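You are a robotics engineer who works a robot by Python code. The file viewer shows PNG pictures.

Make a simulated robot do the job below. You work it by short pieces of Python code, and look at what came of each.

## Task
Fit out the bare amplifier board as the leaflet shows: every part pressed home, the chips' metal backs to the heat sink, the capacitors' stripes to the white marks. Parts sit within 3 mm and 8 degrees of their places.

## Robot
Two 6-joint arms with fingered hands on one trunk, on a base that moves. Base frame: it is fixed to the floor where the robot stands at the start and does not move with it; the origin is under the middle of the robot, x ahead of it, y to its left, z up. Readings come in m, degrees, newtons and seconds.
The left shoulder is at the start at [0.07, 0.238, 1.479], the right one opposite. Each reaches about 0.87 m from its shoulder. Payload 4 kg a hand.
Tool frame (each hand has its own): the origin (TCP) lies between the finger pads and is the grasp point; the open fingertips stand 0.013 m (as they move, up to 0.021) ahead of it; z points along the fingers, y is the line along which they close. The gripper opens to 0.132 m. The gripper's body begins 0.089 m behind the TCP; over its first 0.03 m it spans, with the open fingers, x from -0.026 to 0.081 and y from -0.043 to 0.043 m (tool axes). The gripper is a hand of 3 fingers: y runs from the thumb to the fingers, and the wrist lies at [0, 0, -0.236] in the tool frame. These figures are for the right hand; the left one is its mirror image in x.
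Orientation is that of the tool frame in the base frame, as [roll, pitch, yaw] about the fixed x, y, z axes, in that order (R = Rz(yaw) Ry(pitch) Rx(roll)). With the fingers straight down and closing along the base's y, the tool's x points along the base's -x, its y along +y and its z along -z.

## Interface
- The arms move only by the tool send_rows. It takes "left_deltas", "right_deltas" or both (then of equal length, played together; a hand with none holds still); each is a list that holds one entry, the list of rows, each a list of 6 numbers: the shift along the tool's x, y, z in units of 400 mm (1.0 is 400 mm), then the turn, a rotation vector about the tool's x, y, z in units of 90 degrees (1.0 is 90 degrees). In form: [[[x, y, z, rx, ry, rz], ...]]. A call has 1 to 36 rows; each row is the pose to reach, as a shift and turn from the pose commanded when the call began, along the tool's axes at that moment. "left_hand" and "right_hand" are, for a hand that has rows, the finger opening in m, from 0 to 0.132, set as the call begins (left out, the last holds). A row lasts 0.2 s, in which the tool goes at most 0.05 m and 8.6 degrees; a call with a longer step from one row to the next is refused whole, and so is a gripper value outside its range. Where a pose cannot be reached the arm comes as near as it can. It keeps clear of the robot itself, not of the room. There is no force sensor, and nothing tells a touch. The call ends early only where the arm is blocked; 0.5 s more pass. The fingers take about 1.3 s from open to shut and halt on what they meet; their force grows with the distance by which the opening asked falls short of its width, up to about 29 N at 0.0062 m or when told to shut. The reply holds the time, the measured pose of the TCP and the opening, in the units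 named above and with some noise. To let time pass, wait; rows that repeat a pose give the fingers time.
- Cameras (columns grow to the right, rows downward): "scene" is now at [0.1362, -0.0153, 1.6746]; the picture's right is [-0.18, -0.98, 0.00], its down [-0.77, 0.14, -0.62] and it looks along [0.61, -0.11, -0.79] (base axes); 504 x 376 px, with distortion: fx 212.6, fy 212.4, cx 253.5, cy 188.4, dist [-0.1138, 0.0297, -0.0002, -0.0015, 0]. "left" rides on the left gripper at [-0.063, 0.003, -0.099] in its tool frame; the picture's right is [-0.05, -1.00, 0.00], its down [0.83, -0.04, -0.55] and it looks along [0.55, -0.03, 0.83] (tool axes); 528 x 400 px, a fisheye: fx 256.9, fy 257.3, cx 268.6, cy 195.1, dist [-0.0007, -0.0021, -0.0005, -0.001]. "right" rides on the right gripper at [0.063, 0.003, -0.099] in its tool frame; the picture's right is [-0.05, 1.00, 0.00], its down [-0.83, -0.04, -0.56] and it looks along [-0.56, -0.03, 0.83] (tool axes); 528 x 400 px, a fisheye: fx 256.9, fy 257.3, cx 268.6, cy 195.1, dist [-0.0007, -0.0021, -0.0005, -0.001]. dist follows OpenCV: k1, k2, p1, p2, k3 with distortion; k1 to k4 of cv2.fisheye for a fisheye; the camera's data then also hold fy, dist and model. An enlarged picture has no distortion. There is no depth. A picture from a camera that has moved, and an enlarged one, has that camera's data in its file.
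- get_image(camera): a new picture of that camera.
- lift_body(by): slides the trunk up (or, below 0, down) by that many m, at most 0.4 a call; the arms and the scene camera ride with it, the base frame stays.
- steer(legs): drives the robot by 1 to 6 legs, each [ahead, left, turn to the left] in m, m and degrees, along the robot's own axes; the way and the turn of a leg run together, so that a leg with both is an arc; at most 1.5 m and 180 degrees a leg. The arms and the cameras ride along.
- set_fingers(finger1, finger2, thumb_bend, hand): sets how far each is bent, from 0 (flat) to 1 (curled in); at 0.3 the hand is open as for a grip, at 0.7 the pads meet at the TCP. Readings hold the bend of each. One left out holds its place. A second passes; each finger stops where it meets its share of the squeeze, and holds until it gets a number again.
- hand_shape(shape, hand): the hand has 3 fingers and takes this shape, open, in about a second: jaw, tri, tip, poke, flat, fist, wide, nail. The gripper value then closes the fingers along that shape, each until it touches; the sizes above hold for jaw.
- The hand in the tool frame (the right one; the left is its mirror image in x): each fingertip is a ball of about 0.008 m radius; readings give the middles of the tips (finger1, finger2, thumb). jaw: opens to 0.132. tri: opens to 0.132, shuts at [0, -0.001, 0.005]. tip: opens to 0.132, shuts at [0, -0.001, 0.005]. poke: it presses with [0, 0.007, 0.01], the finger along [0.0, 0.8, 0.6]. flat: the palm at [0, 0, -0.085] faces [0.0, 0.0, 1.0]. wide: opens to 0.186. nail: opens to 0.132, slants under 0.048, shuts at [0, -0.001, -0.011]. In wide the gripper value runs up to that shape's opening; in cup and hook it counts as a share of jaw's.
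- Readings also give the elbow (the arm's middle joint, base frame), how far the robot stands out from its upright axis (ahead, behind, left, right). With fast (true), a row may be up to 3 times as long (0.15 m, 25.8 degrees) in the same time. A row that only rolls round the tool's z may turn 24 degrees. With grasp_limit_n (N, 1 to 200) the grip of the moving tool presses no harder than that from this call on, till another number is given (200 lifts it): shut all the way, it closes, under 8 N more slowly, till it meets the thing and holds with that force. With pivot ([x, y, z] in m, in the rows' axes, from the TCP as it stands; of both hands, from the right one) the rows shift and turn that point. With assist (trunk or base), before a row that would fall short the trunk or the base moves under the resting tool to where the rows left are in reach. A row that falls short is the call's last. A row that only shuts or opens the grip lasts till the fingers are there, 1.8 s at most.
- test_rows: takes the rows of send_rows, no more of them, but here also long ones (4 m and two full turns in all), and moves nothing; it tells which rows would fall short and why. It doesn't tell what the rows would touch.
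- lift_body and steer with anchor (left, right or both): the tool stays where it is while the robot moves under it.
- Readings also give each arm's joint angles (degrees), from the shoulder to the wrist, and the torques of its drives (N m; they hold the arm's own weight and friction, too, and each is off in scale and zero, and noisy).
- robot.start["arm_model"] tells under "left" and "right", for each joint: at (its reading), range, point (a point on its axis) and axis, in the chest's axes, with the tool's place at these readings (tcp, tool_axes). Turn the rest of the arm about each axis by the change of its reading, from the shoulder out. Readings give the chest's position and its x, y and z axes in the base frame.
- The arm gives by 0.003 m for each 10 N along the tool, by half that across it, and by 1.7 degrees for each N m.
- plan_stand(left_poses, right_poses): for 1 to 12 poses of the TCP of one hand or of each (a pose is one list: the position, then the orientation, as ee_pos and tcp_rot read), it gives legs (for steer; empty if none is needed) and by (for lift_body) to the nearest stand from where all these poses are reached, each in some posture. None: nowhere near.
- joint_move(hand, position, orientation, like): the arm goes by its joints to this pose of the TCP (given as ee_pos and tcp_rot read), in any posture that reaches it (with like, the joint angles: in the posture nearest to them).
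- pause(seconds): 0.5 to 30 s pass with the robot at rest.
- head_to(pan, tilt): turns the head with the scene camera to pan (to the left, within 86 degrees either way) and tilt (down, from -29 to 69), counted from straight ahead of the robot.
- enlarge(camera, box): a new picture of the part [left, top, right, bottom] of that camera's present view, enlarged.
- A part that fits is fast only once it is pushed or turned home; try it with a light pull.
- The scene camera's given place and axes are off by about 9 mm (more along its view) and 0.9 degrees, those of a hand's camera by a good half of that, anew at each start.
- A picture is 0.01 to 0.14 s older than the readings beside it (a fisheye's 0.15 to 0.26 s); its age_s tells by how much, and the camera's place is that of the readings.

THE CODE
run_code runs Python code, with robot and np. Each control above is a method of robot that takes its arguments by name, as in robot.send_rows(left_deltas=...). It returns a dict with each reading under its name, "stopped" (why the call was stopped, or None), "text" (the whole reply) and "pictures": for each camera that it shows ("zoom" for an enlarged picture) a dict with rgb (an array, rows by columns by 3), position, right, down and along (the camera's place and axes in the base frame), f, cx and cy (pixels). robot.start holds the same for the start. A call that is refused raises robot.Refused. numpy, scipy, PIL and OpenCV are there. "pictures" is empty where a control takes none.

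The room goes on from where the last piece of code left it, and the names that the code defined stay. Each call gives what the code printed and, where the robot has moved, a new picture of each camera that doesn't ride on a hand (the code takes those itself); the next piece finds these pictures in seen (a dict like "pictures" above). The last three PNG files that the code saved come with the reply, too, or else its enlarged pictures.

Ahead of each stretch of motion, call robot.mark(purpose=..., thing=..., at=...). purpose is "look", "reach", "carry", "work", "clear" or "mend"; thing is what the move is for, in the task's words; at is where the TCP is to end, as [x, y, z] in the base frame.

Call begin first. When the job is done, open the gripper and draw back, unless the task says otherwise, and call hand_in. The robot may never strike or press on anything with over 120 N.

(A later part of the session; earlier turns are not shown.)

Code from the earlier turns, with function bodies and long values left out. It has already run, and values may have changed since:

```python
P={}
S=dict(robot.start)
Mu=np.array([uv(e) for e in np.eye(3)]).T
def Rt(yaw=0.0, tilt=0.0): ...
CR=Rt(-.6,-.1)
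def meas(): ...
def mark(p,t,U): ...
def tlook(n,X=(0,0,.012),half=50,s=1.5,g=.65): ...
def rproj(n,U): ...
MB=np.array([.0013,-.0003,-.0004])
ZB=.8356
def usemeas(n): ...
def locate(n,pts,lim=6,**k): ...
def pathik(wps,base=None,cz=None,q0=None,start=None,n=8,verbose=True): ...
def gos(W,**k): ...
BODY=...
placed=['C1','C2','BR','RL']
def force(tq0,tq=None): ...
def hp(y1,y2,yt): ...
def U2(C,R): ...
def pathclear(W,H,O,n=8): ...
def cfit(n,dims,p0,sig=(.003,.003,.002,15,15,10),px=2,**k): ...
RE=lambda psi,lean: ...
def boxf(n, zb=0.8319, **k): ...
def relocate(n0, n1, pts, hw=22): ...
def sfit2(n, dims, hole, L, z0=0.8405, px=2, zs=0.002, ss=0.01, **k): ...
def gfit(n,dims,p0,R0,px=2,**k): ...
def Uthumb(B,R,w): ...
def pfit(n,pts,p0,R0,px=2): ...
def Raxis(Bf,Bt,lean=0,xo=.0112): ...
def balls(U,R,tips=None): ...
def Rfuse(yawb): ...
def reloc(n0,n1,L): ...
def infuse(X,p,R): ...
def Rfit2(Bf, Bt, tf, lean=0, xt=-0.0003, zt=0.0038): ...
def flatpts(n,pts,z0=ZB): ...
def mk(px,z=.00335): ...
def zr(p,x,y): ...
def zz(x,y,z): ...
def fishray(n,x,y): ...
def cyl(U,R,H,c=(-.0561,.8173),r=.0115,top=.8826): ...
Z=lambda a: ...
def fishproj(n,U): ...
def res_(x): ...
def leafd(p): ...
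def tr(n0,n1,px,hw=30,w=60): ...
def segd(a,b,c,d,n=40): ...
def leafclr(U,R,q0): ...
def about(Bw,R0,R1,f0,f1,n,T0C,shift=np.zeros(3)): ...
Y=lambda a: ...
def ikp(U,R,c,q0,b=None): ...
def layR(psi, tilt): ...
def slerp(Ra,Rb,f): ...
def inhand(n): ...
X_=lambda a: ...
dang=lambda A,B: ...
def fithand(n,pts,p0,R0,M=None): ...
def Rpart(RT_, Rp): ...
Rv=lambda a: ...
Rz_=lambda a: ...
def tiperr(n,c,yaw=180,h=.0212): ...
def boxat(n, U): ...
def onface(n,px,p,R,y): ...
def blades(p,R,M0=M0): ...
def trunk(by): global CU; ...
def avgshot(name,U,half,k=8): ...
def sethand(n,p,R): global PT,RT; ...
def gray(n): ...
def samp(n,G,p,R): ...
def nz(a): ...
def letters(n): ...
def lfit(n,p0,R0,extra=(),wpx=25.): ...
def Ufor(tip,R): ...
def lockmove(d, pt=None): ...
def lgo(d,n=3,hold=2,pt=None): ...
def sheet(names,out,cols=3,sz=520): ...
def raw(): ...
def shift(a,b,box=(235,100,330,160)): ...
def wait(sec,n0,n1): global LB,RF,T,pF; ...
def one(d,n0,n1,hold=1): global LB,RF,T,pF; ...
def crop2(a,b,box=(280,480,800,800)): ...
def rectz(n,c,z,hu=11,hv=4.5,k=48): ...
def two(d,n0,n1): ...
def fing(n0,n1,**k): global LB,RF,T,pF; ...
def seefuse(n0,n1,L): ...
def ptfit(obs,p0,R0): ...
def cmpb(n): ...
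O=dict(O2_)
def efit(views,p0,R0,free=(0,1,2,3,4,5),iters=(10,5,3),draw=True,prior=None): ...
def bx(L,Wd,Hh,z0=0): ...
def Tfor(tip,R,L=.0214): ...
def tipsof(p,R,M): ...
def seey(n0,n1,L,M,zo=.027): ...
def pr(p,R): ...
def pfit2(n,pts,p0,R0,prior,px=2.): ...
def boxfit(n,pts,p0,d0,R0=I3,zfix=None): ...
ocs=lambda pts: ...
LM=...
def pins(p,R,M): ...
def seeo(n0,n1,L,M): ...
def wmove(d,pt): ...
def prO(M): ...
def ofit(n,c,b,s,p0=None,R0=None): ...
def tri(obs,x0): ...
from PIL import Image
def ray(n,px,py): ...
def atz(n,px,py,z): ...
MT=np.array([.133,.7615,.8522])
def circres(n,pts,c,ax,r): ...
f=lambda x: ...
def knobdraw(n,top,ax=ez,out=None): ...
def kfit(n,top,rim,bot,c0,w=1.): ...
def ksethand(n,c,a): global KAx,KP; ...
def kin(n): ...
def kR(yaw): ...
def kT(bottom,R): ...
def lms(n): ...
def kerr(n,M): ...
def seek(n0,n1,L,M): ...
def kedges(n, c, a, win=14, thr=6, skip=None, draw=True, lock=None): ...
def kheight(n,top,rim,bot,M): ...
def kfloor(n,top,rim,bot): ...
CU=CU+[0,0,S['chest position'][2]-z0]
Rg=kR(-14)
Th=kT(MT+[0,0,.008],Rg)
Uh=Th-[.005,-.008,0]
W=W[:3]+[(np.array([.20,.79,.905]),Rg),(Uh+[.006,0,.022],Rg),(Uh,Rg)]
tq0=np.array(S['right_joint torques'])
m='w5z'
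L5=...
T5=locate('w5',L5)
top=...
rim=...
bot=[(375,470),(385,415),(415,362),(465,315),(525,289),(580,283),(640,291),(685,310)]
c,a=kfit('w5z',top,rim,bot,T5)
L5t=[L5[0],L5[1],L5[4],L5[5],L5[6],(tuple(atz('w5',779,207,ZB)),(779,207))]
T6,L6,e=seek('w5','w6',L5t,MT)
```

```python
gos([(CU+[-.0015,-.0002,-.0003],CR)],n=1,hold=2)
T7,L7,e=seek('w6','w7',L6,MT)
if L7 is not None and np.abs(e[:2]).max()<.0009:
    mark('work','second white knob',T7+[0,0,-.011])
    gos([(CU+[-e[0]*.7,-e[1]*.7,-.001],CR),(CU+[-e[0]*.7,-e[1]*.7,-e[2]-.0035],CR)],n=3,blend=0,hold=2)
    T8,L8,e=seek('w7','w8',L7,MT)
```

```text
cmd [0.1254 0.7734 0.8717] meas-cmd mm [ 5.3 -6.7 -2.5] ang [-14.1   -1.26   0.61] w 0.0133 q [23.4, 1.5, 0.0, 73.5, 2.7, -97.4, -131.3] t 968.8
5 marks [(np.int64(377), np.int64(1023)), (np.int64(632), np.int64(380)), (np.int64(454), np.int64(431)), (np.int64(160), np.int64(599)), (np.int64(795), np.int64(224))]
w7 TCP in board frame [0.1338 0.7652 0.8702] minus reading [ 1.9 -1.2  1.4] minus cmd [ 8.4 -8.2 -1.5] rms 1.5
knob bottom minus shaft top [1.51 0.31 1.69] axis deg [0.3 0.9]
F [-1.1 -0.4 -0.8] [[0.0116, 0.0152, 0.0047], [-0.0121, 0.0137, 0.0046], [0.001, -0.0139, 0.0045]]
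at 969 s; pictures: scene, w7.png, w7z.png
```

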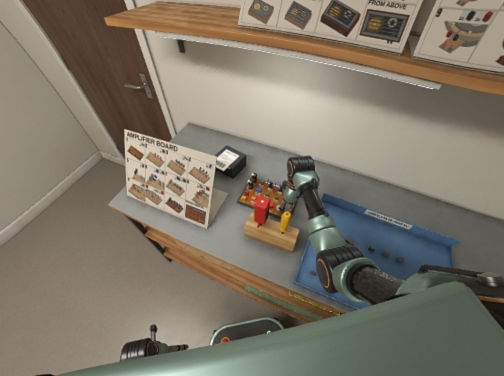

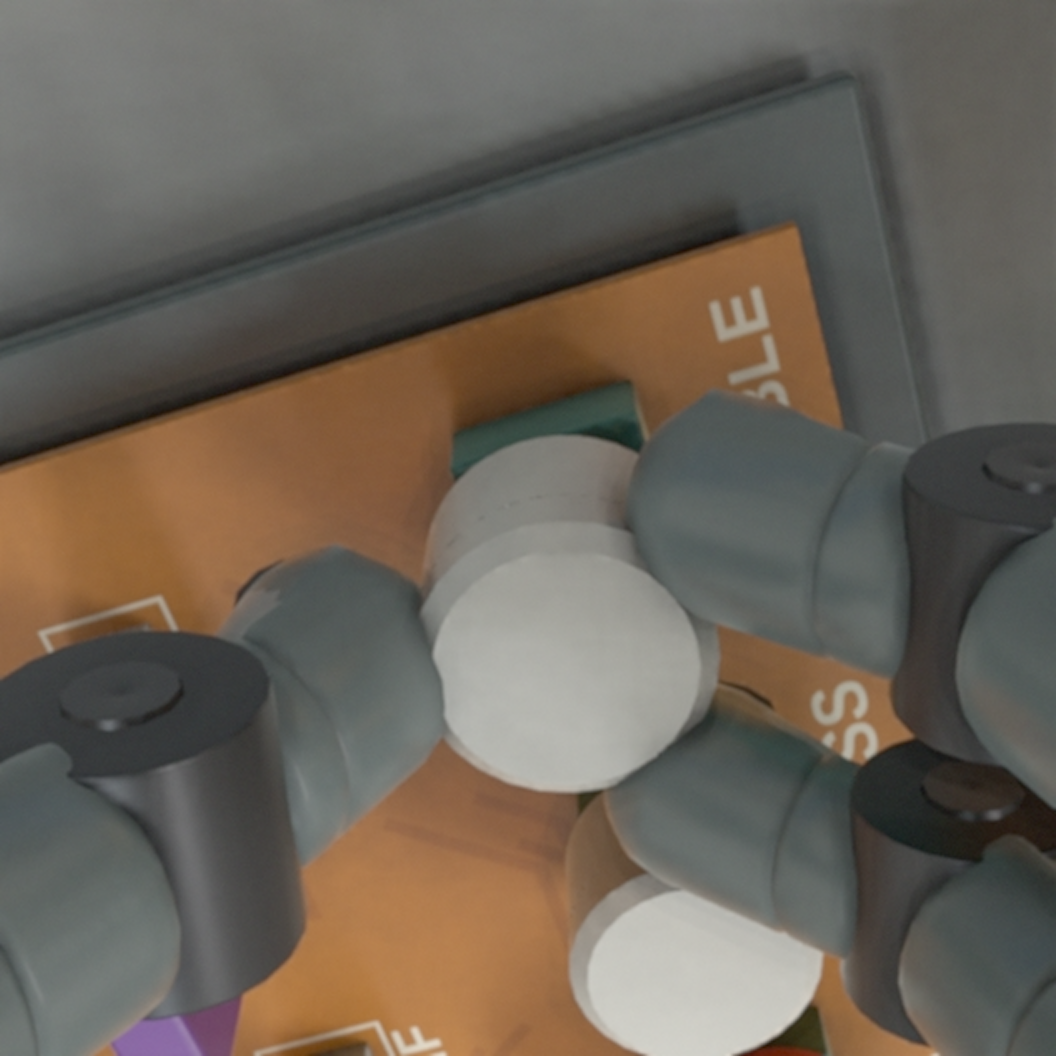

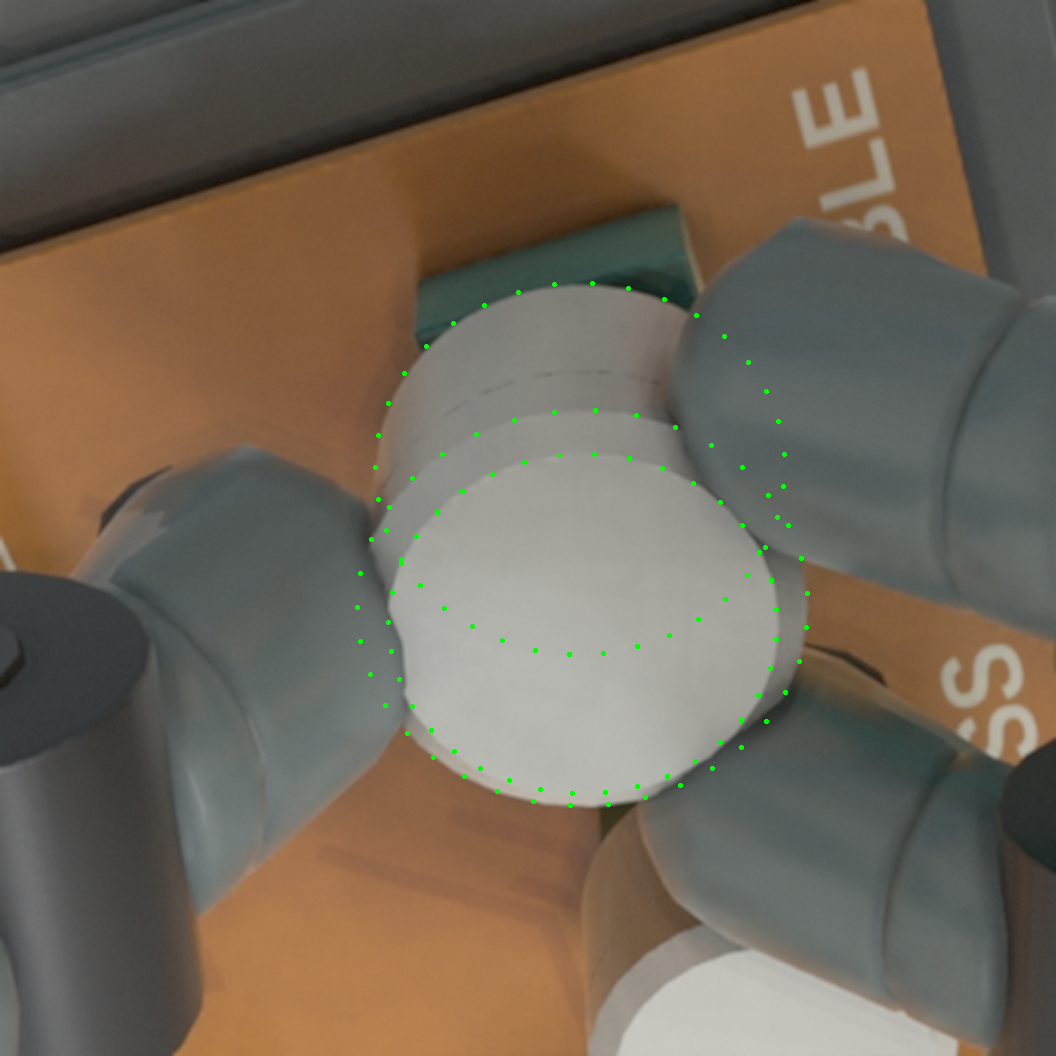

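```python
gos([(CU+[-.001,-.0001,0],CR)],n=1,hold=2)
T8,L8,e=seek('w7','w8',L7,MT)
```

```text
cmd [0.1244 0.7733 0.8717] meas-cmd mm [ 5.7 -7.9 -2.4] ang [-14.1   -1.25   0.62] w 0.0141 q [23.4, 1.4, 0.0, 73.3, 2.6, -97.2, -131.3] t 969.6
5 marks [(np.int64(371), np.int64(1025)), (np.int64(625), np.int64(377)), (np.int64(447), np.int64(428)), (np.int64(151), np.int64(598)), (np.int64(790), np.int64(220))]
w8 TCP in board frame [0.1331 0.7648 0.8694] minus reading [ 1.7 -0.3  0.5] minus cmd [ 8.7 -8.5 -2.3] rms 1.3
knob bottom minus shaft top [ 0.83 -0.09  0.9 ] axis deg [0.3 0.9]
F [-0.4 -0.2 -0.2] [[0.0124, 0.0157, 0.0045], [-0.0121, 0.0137, 0.0046], [0.001, -0.0139, 0.0045]]
at 970 s; pictures: scene, w8.png, w8z.png
```

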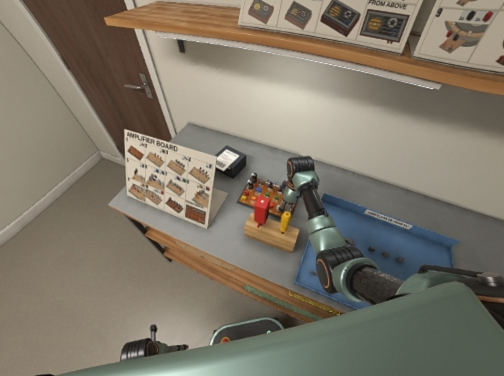

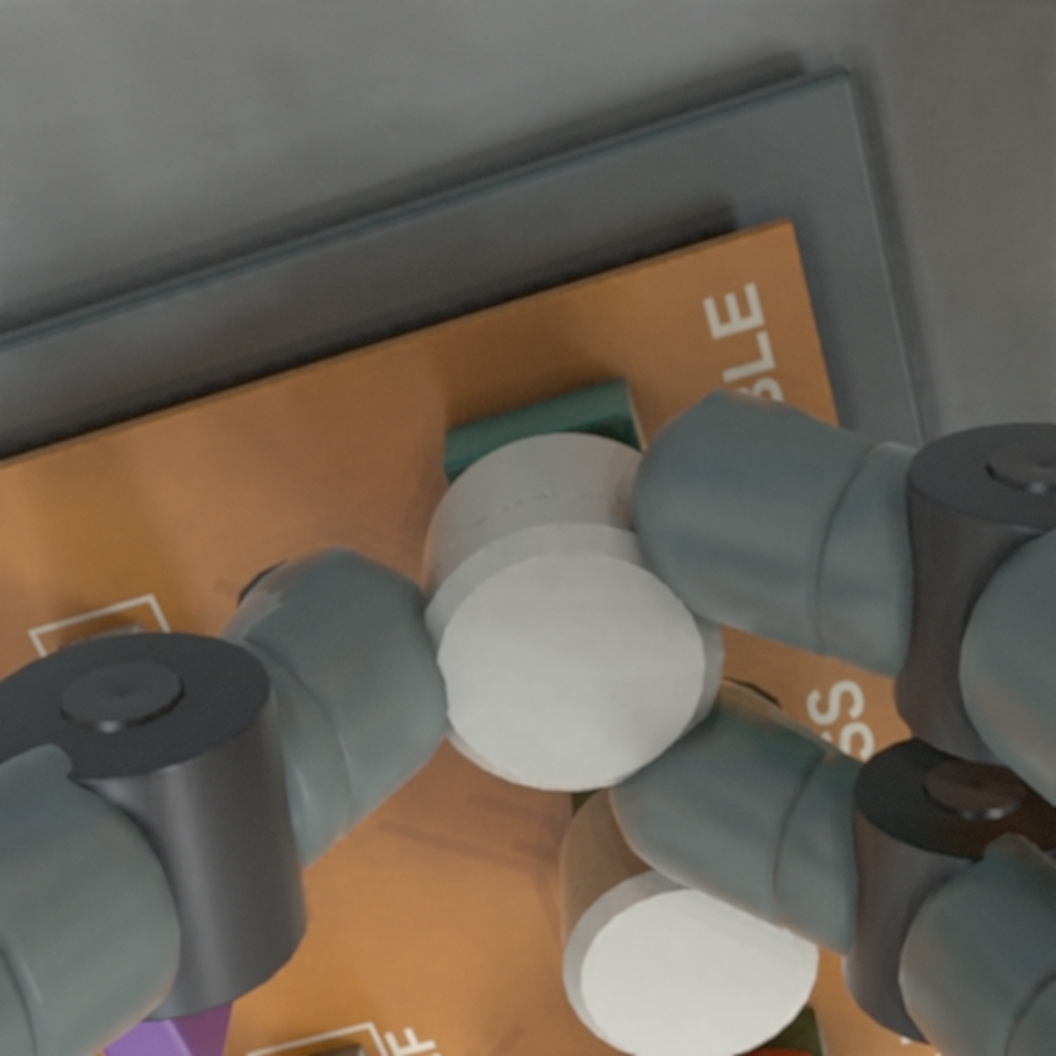

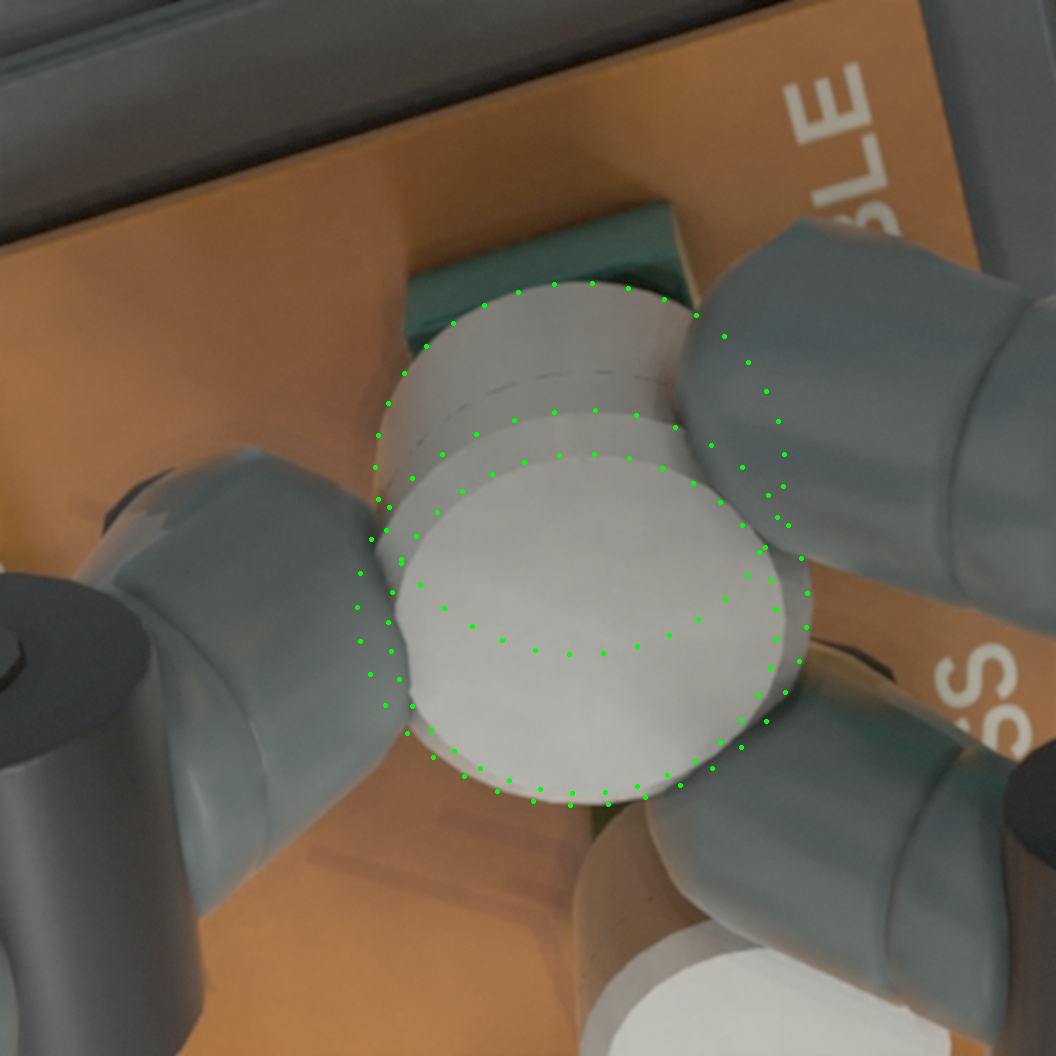

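```python
mark('work','second white knob',T8+[0,0,-.011])
gos([(CU+[-.0004,.0002,-.0045],CR)],n=3,blend=0,hold=2)
T9,L9,e=seek('w8','w9',L8,MT)
```

```text
cmd [0.124  0.7735 0.8672] meas-cmd mm [ 5.7 -7.  -1.7] ang [-14.09  -1.28   0.64] w 0.0143 q [23.5, 1.4, 0.0, 72.5, 2.7, -96.5, -131.4] t 970.7
4 marks [(np.int64(631), np.int64(386)), (np.int64(448), np.int64(440)), (np.int64(147), np.int64(611)), (np.int64(800), np.int64(228))]
w9 TCP in board frame [0.1328 0.7652 0.8657] minus reading [ 1.7 -1.   0.6] minus cmd [ 8.8 -8.3 -1.5] rms 1.1
knob bottom minus shaft top [ 0.44  0.35 -2.84] axis deg [0.3 0.9]
F [ 0.2  1.1 -0.3] [[0.0124, 0.0157, 0.0045], [-0.0121, 0.0137, 0.0046], [-0.0005, -0.0143, 0.0018]]
at 971 s; pictures: scene, w9.png, w9z.png
```

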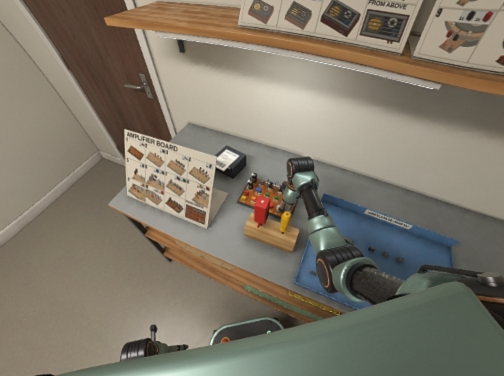

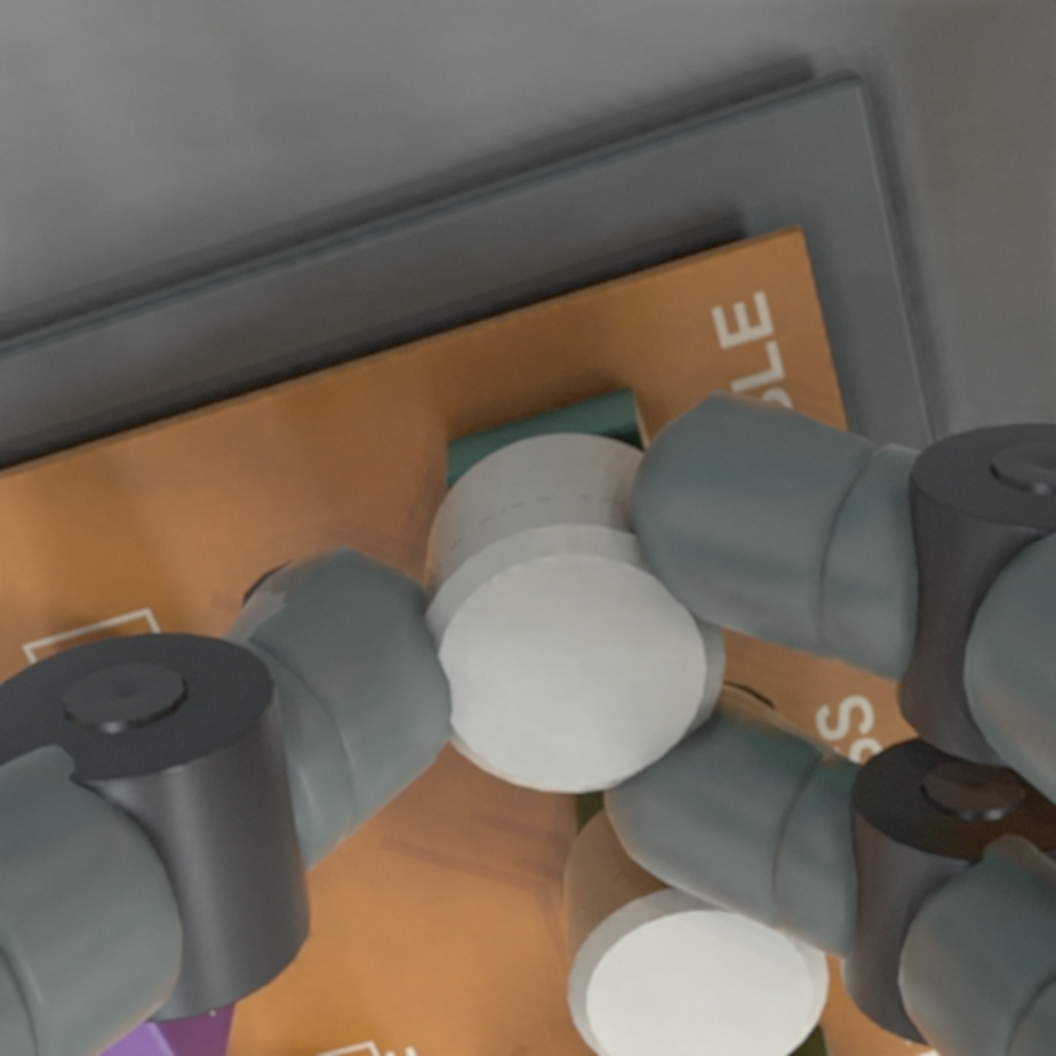

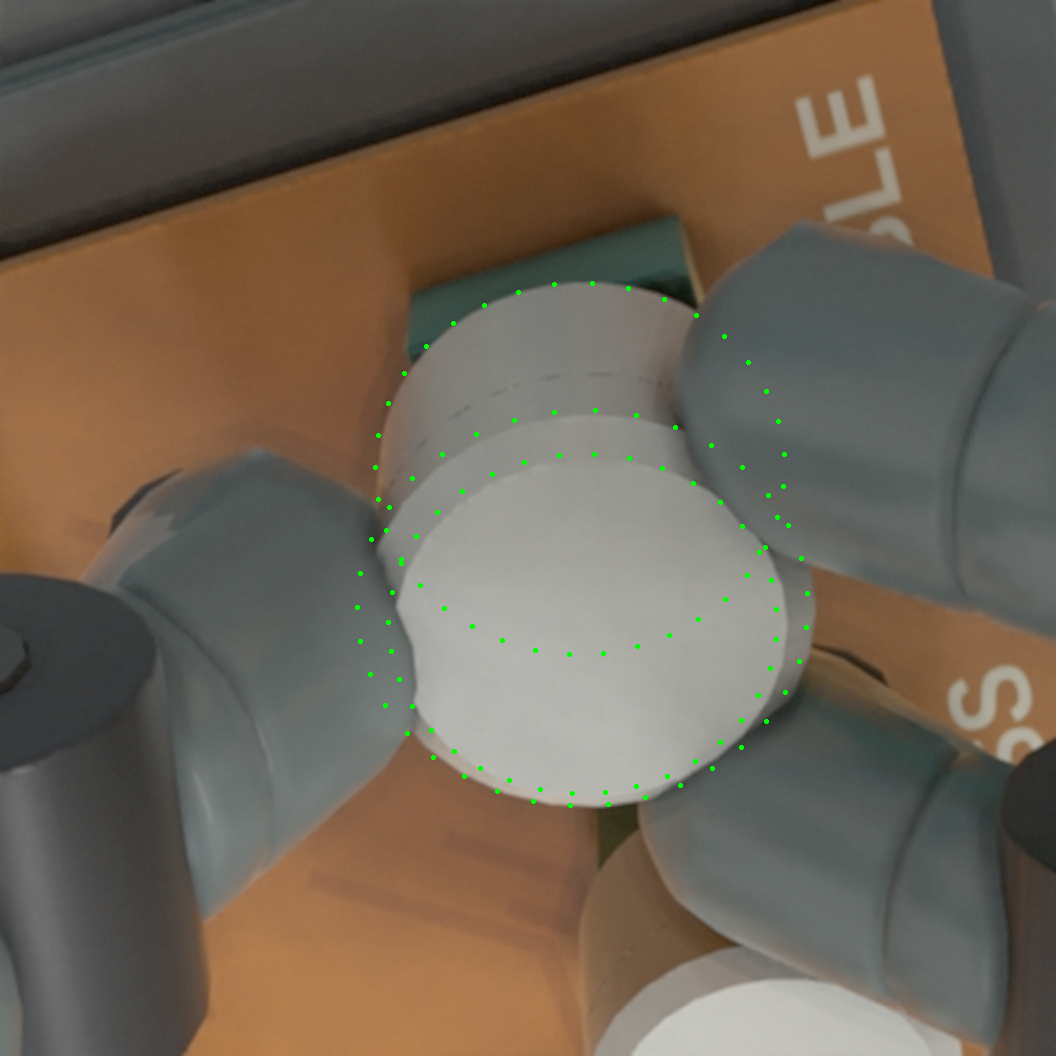

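```python
Un=CU+[0,-.0002,-.006]
gos([(Un,CR),(Un+[.0024,-.0021,-.012],CR)],n=6,blend=0,hold=2)
T10,L10,e=seek('w9','w10',L9,MT)
tlook('w10s',X=(0,0,.012),half=50,s=2);P['w10s']['T']=T10.copy();P['w10s']['CR']=P['w10']['CR'];knobdraw('w10s',np.r_[MT[:2],.860])
```

```text
cmd [0.1264 0.7712 0.8492] meas-cmd mm [ 2.8 -4.4  8.4] ang [-14.08  -0.8    0.98] w 0.0163 q [23.3, 1.5, 0.0, 71.0, 2.7, -94.3, -131.5] t 972.5
2 marks [(np.int64(417), np.int64(504)), (np.int64(815), np.int64(256))]
w10 TCP in board frame [0.1308 0.7642 0.8508] minus reading [ 0.2 -2.3 -6.3] minus cmd [ 4.3 -7.   1.6] rms 6.7
tracking failed ('bad fit', array([[ 4., -9.],
       [-4.,  8.]]))
knob bottom minus shaft top [ -0.17   0.79 -10.8 ] axis deg [0.6 0.4]
F [  0.6  -1.3 -13.6] [[0.0124, 0.0157, 0.0045], [-0.012, 0.0124, 0.0038], [-0.0007, -0.0131, 0.0039]]
at 973 s; pictures: scene, w10.png, w10z.png, w10s.png
```

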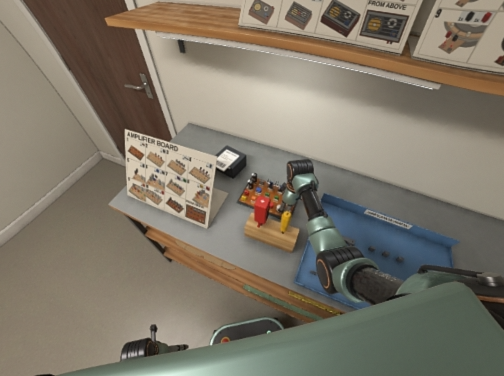

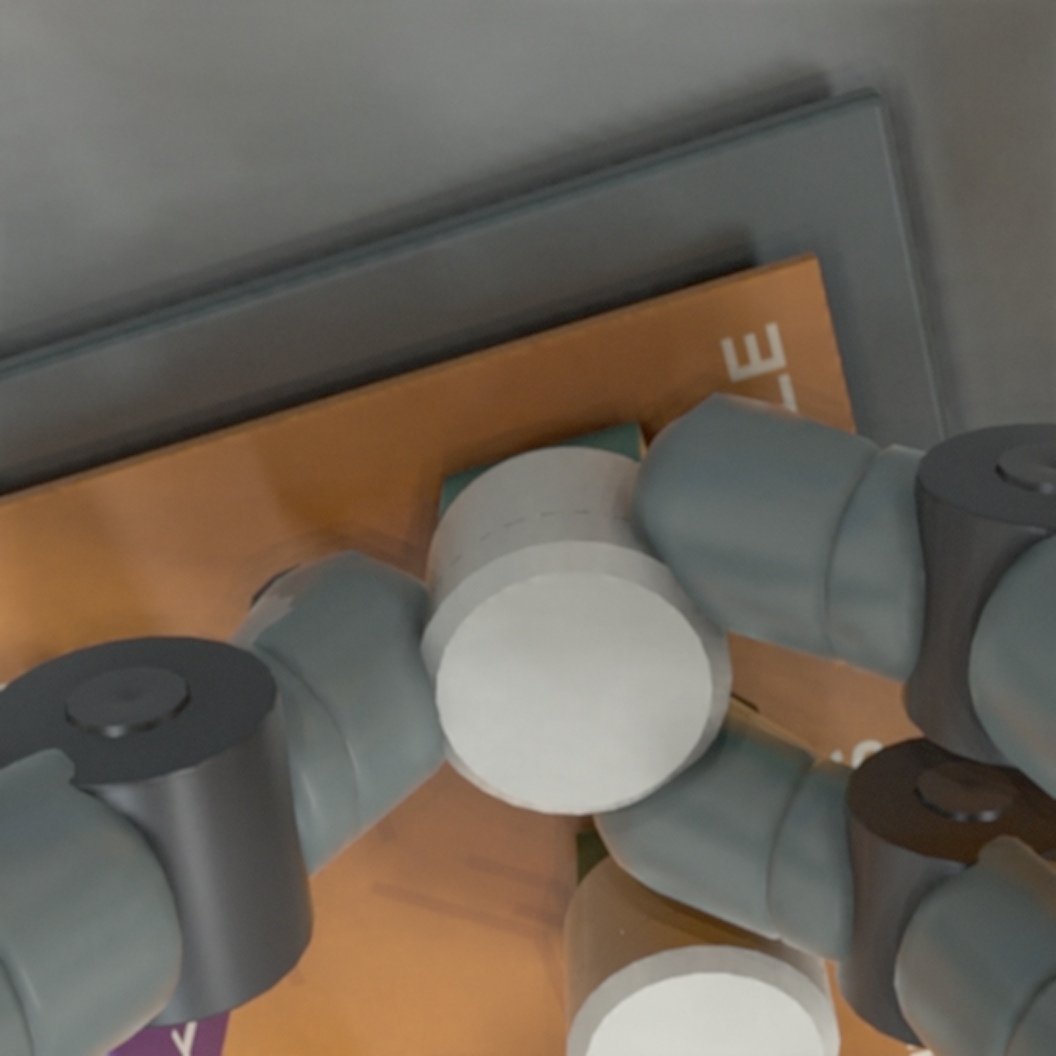

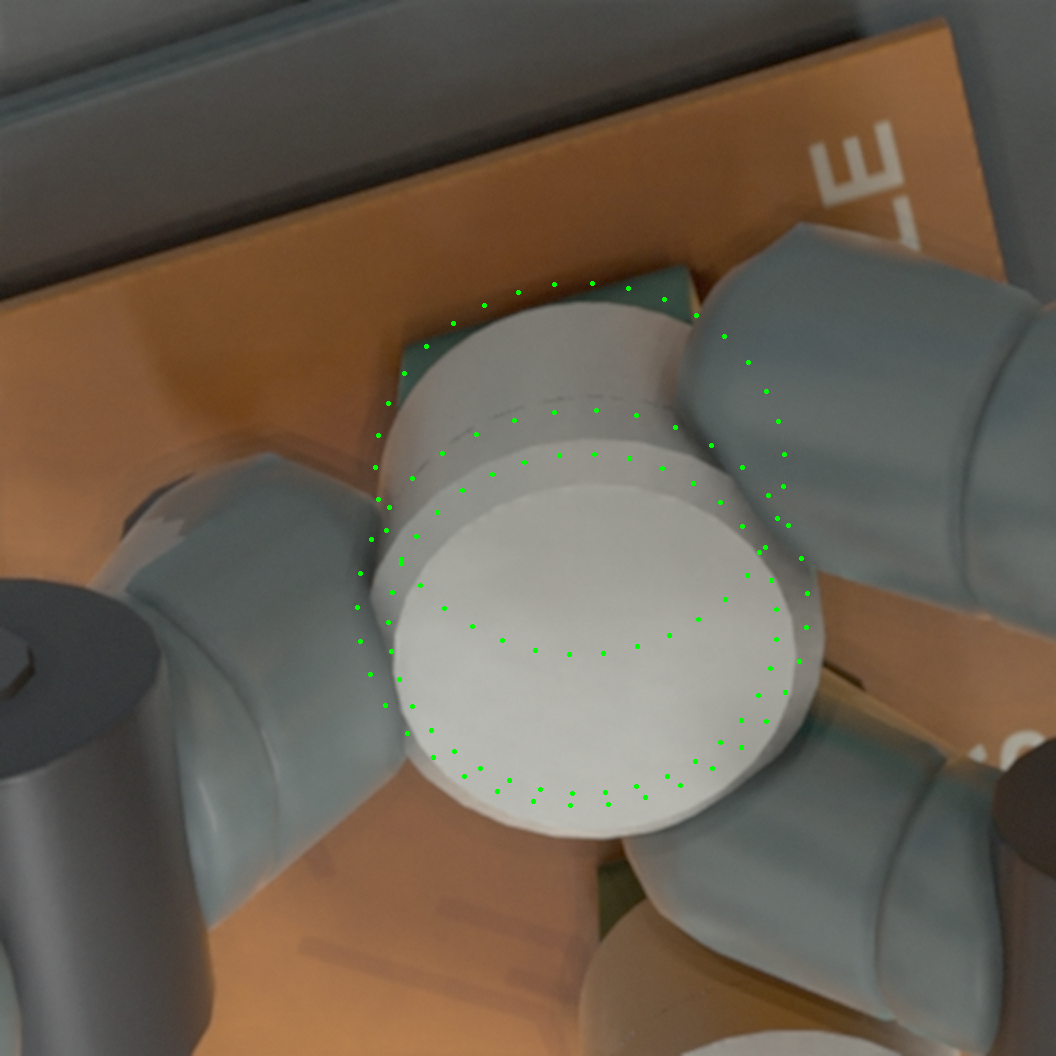

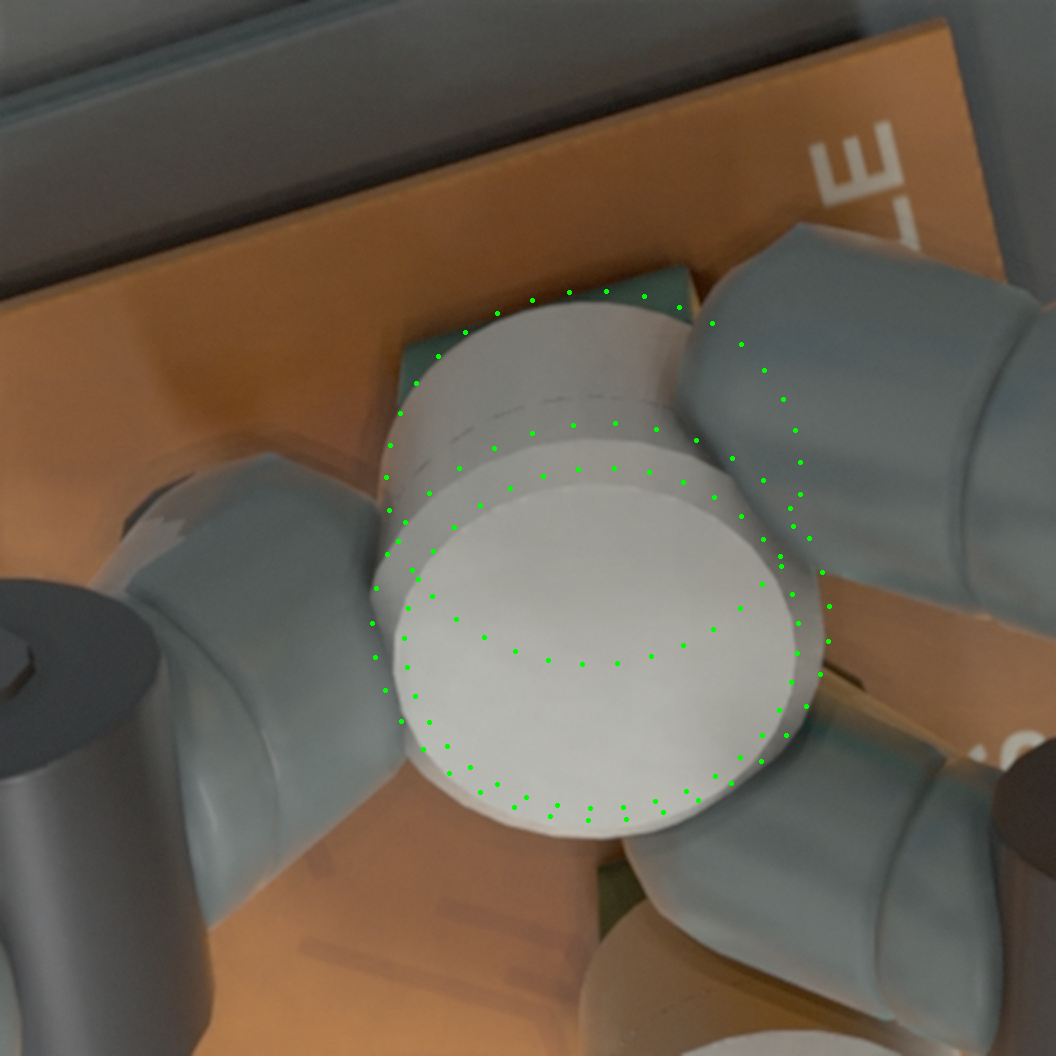

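```python
L10=[(L5t[2][0],(639,420)),(L5t[3][0],(444,478)),(L5t[5][0],(815,256))]
T10=locate('w10',L10);P['w10']['m']=meas()[0]
tlook('w10s',X=(0,0,.012),half=50,s=2);P['w10s']['T']=T10.copy();P['w10s']['CR']=P['w10']['CR']
top=[(393,660),(408,590),(450,533),(515,496),(590,484),(660,495),(720,526),(770,580),(796,655),(780,730),(735,785),(410,735),(455,790),(515,818)]
rim=[(372,590),(395,535),(450,483),(520,450),(590,439),(660,449),(715,472),(815,575),(825,635),(812,700),(406,755),(460,804),(525,830),(595,839),(650,832)]
bot=[(379,490),(390,430),(422,378),(470,335),(530,308),(590,302),(650,310),(688,323)]
kheight('w10s',top,rim,bot,MT);kfit('w10s',top,rim,bot,T10);knobdraw('w10s',np.r_[MT[:2],.860])
```

```text
w10 TCP in board frame [0.1326 0.7651 0.8574] minus reading [ 2.1 -1.4  0.3] minus cmd [ 6.2 -6.1  8.2] rms 1.0
on the shaft axis: top [0.8605] bottom over pot mm [1.2168] rms 0.23807293123853498
w10s top [0.1339 0.7615 0.8622] axis [-0.003  0.018  1.   ] rms mm 0.121 sd [0.11 0.04 0.21 0.22 0.29]
at 973 s; pictures: w10s.png
```

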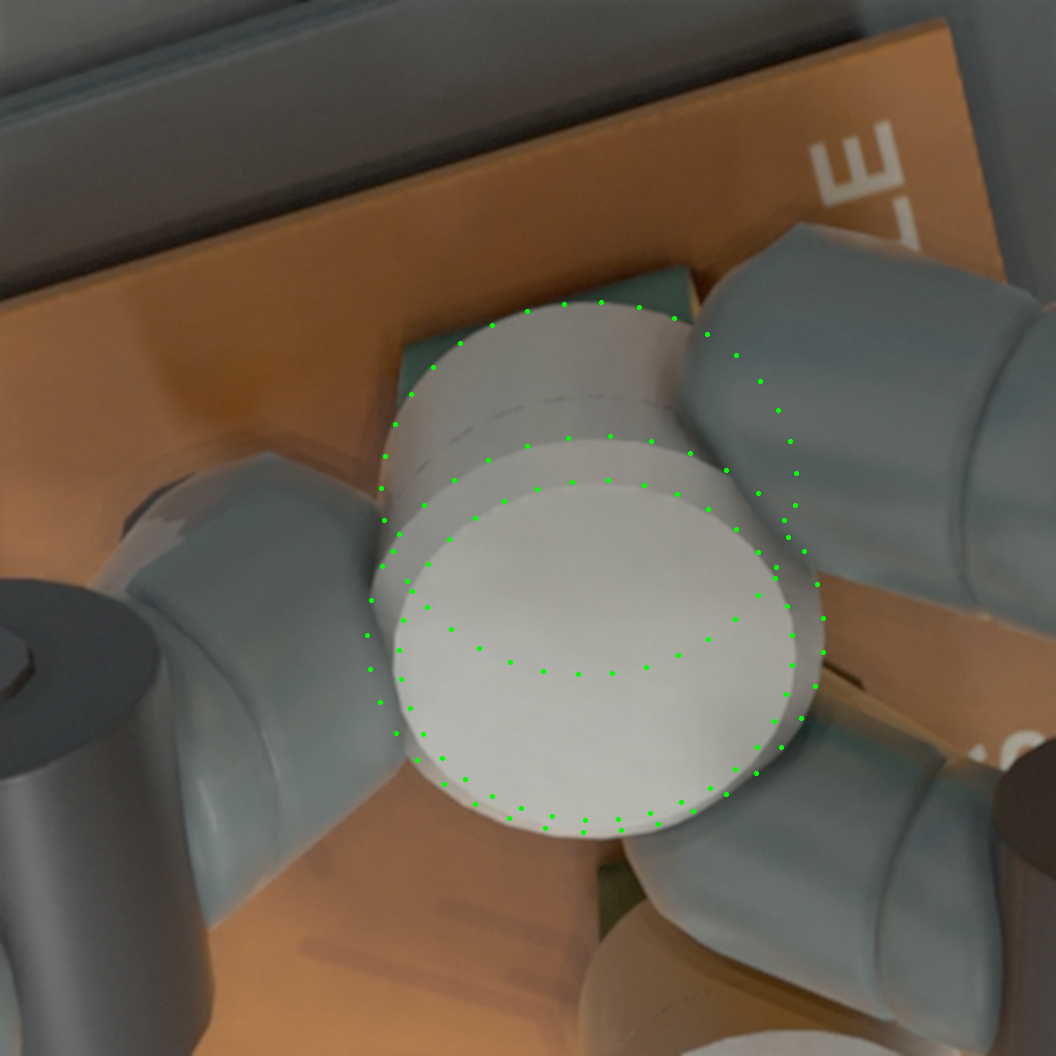

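```python
gos([(Un+[.0006,0,0],CR),(Un+[.0003,.0003,.0025],CR)],n=3,blend=0,hold=2)
T11,L11,e=seek('w10','w11',L10,MT)
tlook('w11s',X=(0,0,.012),half=50,s=2);P['w11s']['T']=T11.copy();P['w11s']['CR']=P['w11']['CR'];knobdraw('w11s',np.r_[MT[:2],.860])
```

```text
cmd [0.1243 0.7736 0.8637] meas-cmd mm [ 5.6 -7.1 -3.1] ang [-14.13  -1.35   0.55] w 0.0132 q [23.3, 1.3, 0.0, 71.9, 2.5, -95.7, -131.4] t 974.0
3 marks [(np.int64(636), np.int64(418)), (np.int64(441), np.int64(465)), (np.int64(804), np.int64(247))]
w11 TCP in board frame [0.1328 0.765  0.8602] minus reading [ 1.6 -1.2  0. ] minus cmd [ 8.5 -8.6 -3.5] rms 3.6
knob bottom minus shaft top [ 0.52  0.11 -8.32] axis deg [0.3 1. ]
F [ 2.4 -1.2  3.9] [[0.0121, 0.0156, 0.0056], [-0.0122, 0.012, 0.0054], [0.0, -0.0139, 0.0042]]
at 974 s; pictures: scene, w11.png, w11z.png, w11s.png
```

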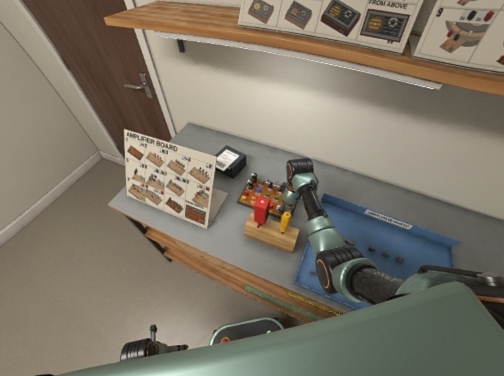

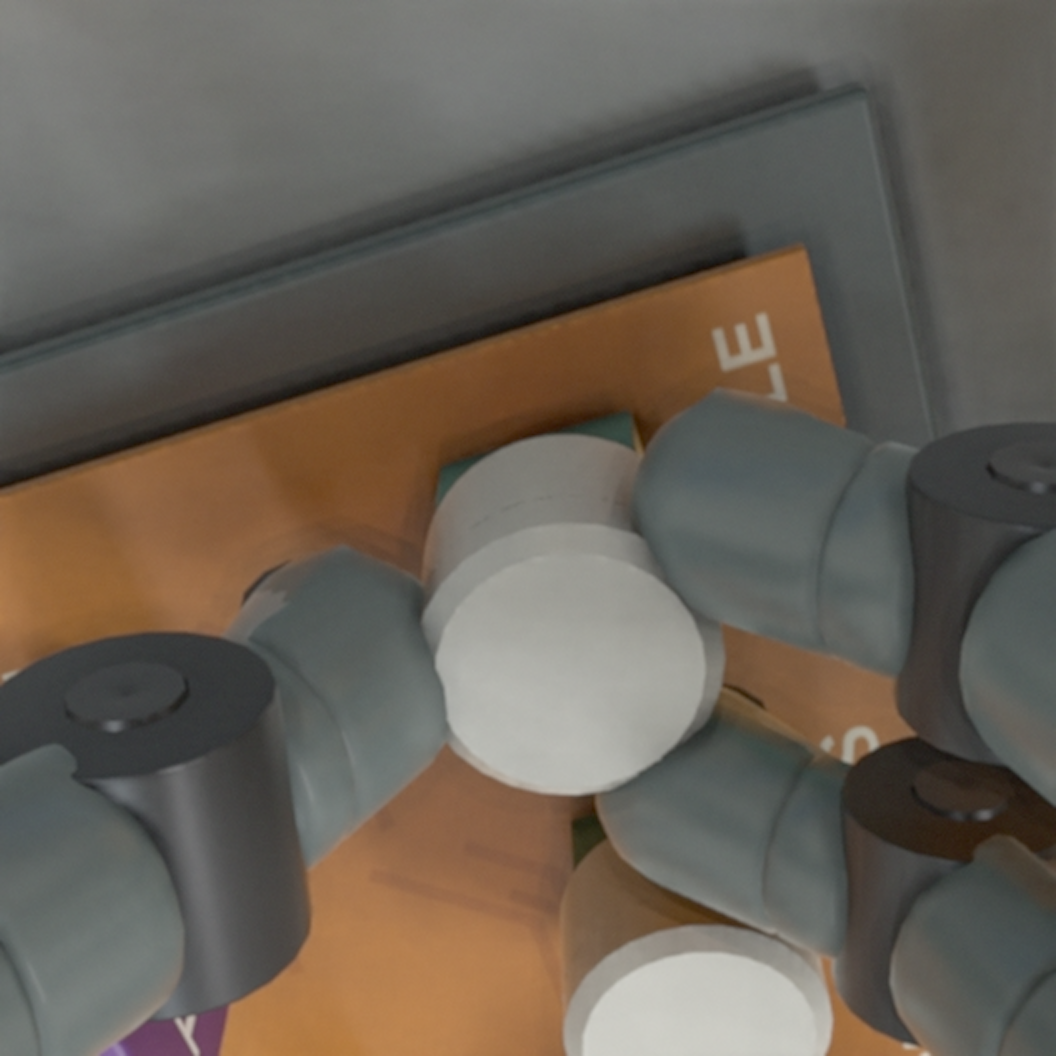

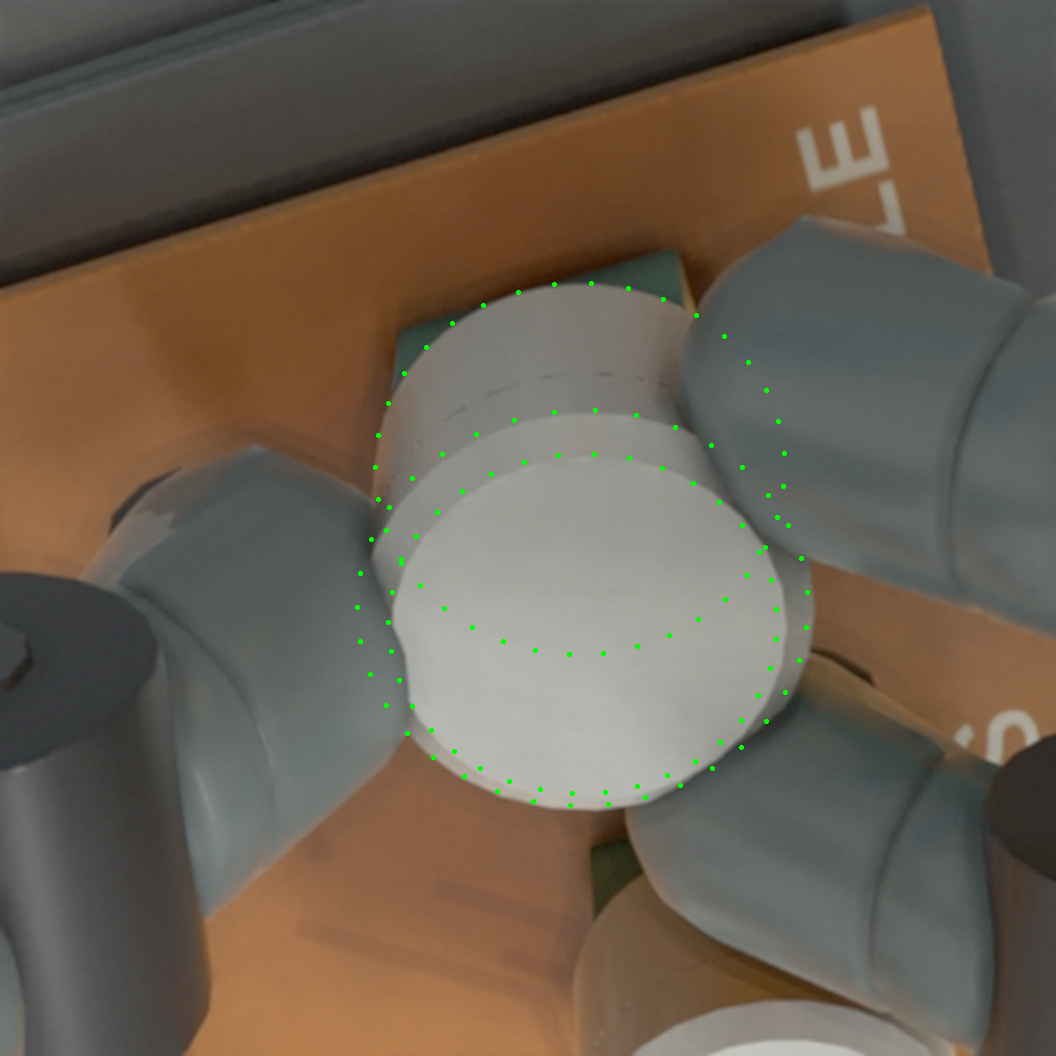

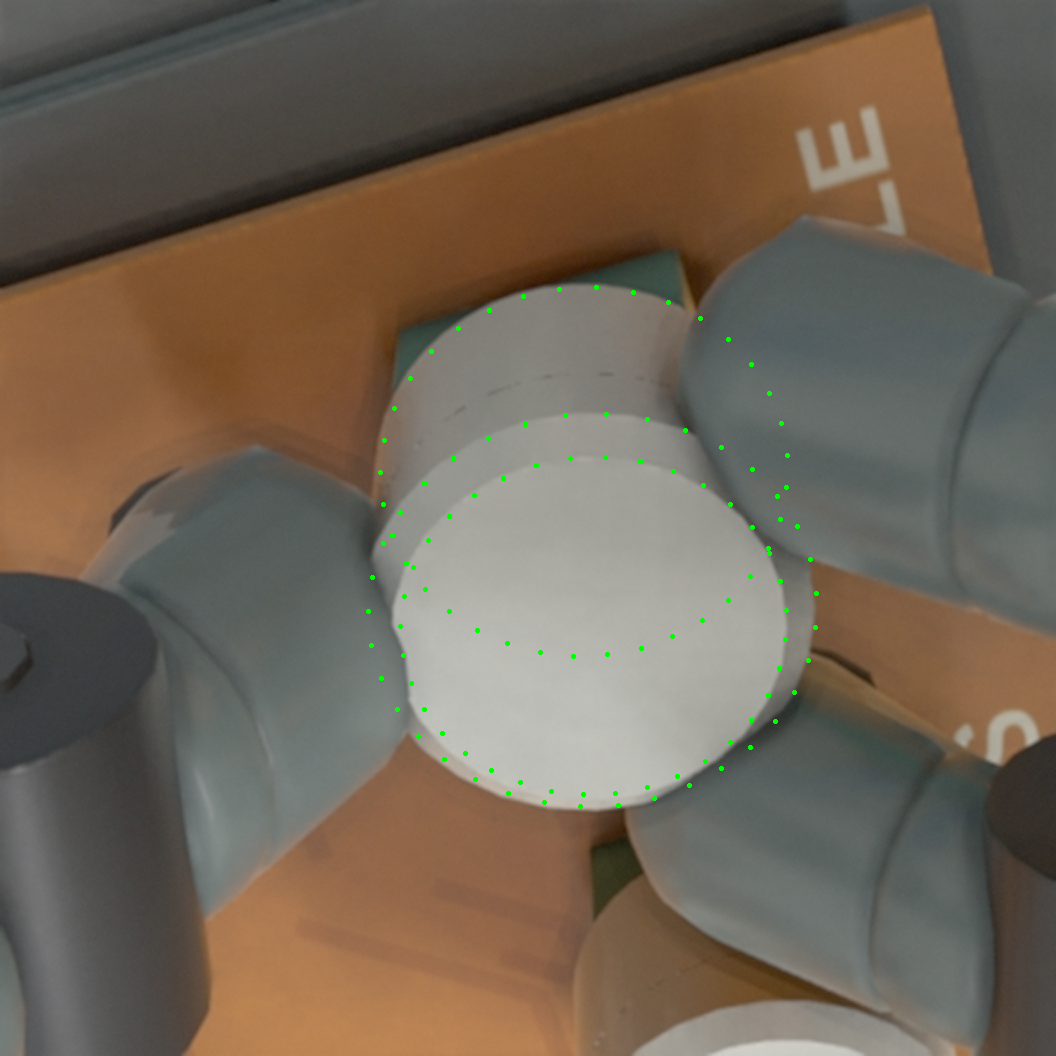

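```python
placed.append('KT');O['TREB']=((MT[0]-.011,MT[1]-.011,.8),(MT[0]+.011,MT[1]+.011,.860))
mark('clear','second white knob',[.133,.765,.895])
gos([(Un+[.0008,-.001,.0005],CR)],grip=.025,n=1,hold=2);print(force(tq0),S['right_fingertips'])
gos([(CU+[.0005,.0005,.03],CR)],grip=.028,n=3,hold=0)
Uv=np.array([.115,.82,.945]);W=[(CU+[0,.01,.025],CR),(Uv,Rt(0,0))]
pathik(W,n=3);print(pathclear(W,np.vstack([hp(.06,.06,-.06),BODY]),O))
mark('clear','finished board',Uv)
gos(W,grip=.11,step=.03,blend=.02,hold=2)
r=robot.get_image(camera='right');Image.fromarray(r['pictures']['right']['rgb']).resize((1056,800),Image.LANCZOS).save('full.png')
tlook('f1',X=tuple((Mu@CR).T@(np.array([.04,.81,.845])-meas()[0]-MB)),half=150,s=2.4);usemeas('f1');P['f1']['T']=meas()[0]+MB
```

```text
cmd [0.1248 0.7723 0.8617] meas-cmd mm [ 6.6 -8.2 -1.2] ang [-14.14  -1.33   0.6 ] w 0.0245 q [22.9, 1.3, 0.0, 72.4, 2.5, -95.9, -131.4] t 975.1
[-0.8  1.1 -1. ] [[0.0107, 0.0202, 0.0046], [-0.0117, 0.0183, 0.0049], [-0.0003, -0.0193, 0.0023]]
cmd [0.1253 0.7728 0.8917] meas-cmd mm [ 3.8 -7.4 -0.7] ang [-14.16  -1.25   0.63] w 0.0287 q [23.6, 1.4, 0.0, 77.1, 2.6, -101.1, -131.1] t 976.1
 at [0.125 0.783 0.917] q [  28.    3.    0.   74.    4. -104. -132.] err 0.0 clr 0.09 elbow [0.303 0.529 1.114]
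 at [0.115 0.82  0.945] q [  35.    3.    0.   68.    3. -103. -146.] err 0.0 clr 0.103 elbow [0.288 0.558 1.139]
 min [  27.    2.    0.   68.    3. -104. -146.] max [  35.    3.    0.   74.    4. -101. -131.] maxstep 5.0 err 0.0 clr 0.08
[(9.8, 'wood:9.8#24'), (13.6, 'wood:13.6#24'), (17.4, 'wood:17.4#23')]
cmd [0.115 0.82  0.945] meas-cmd mm [ 5.8 -7.6 -0. ] ang [0.03 0.39 0.43] w 0.11 q [32.6, 3.2, 0.0, 72.7, 3.0, -104.7, -146.2] t 977.9
at 978 s; pictures: scene, full.png, f1.png
```

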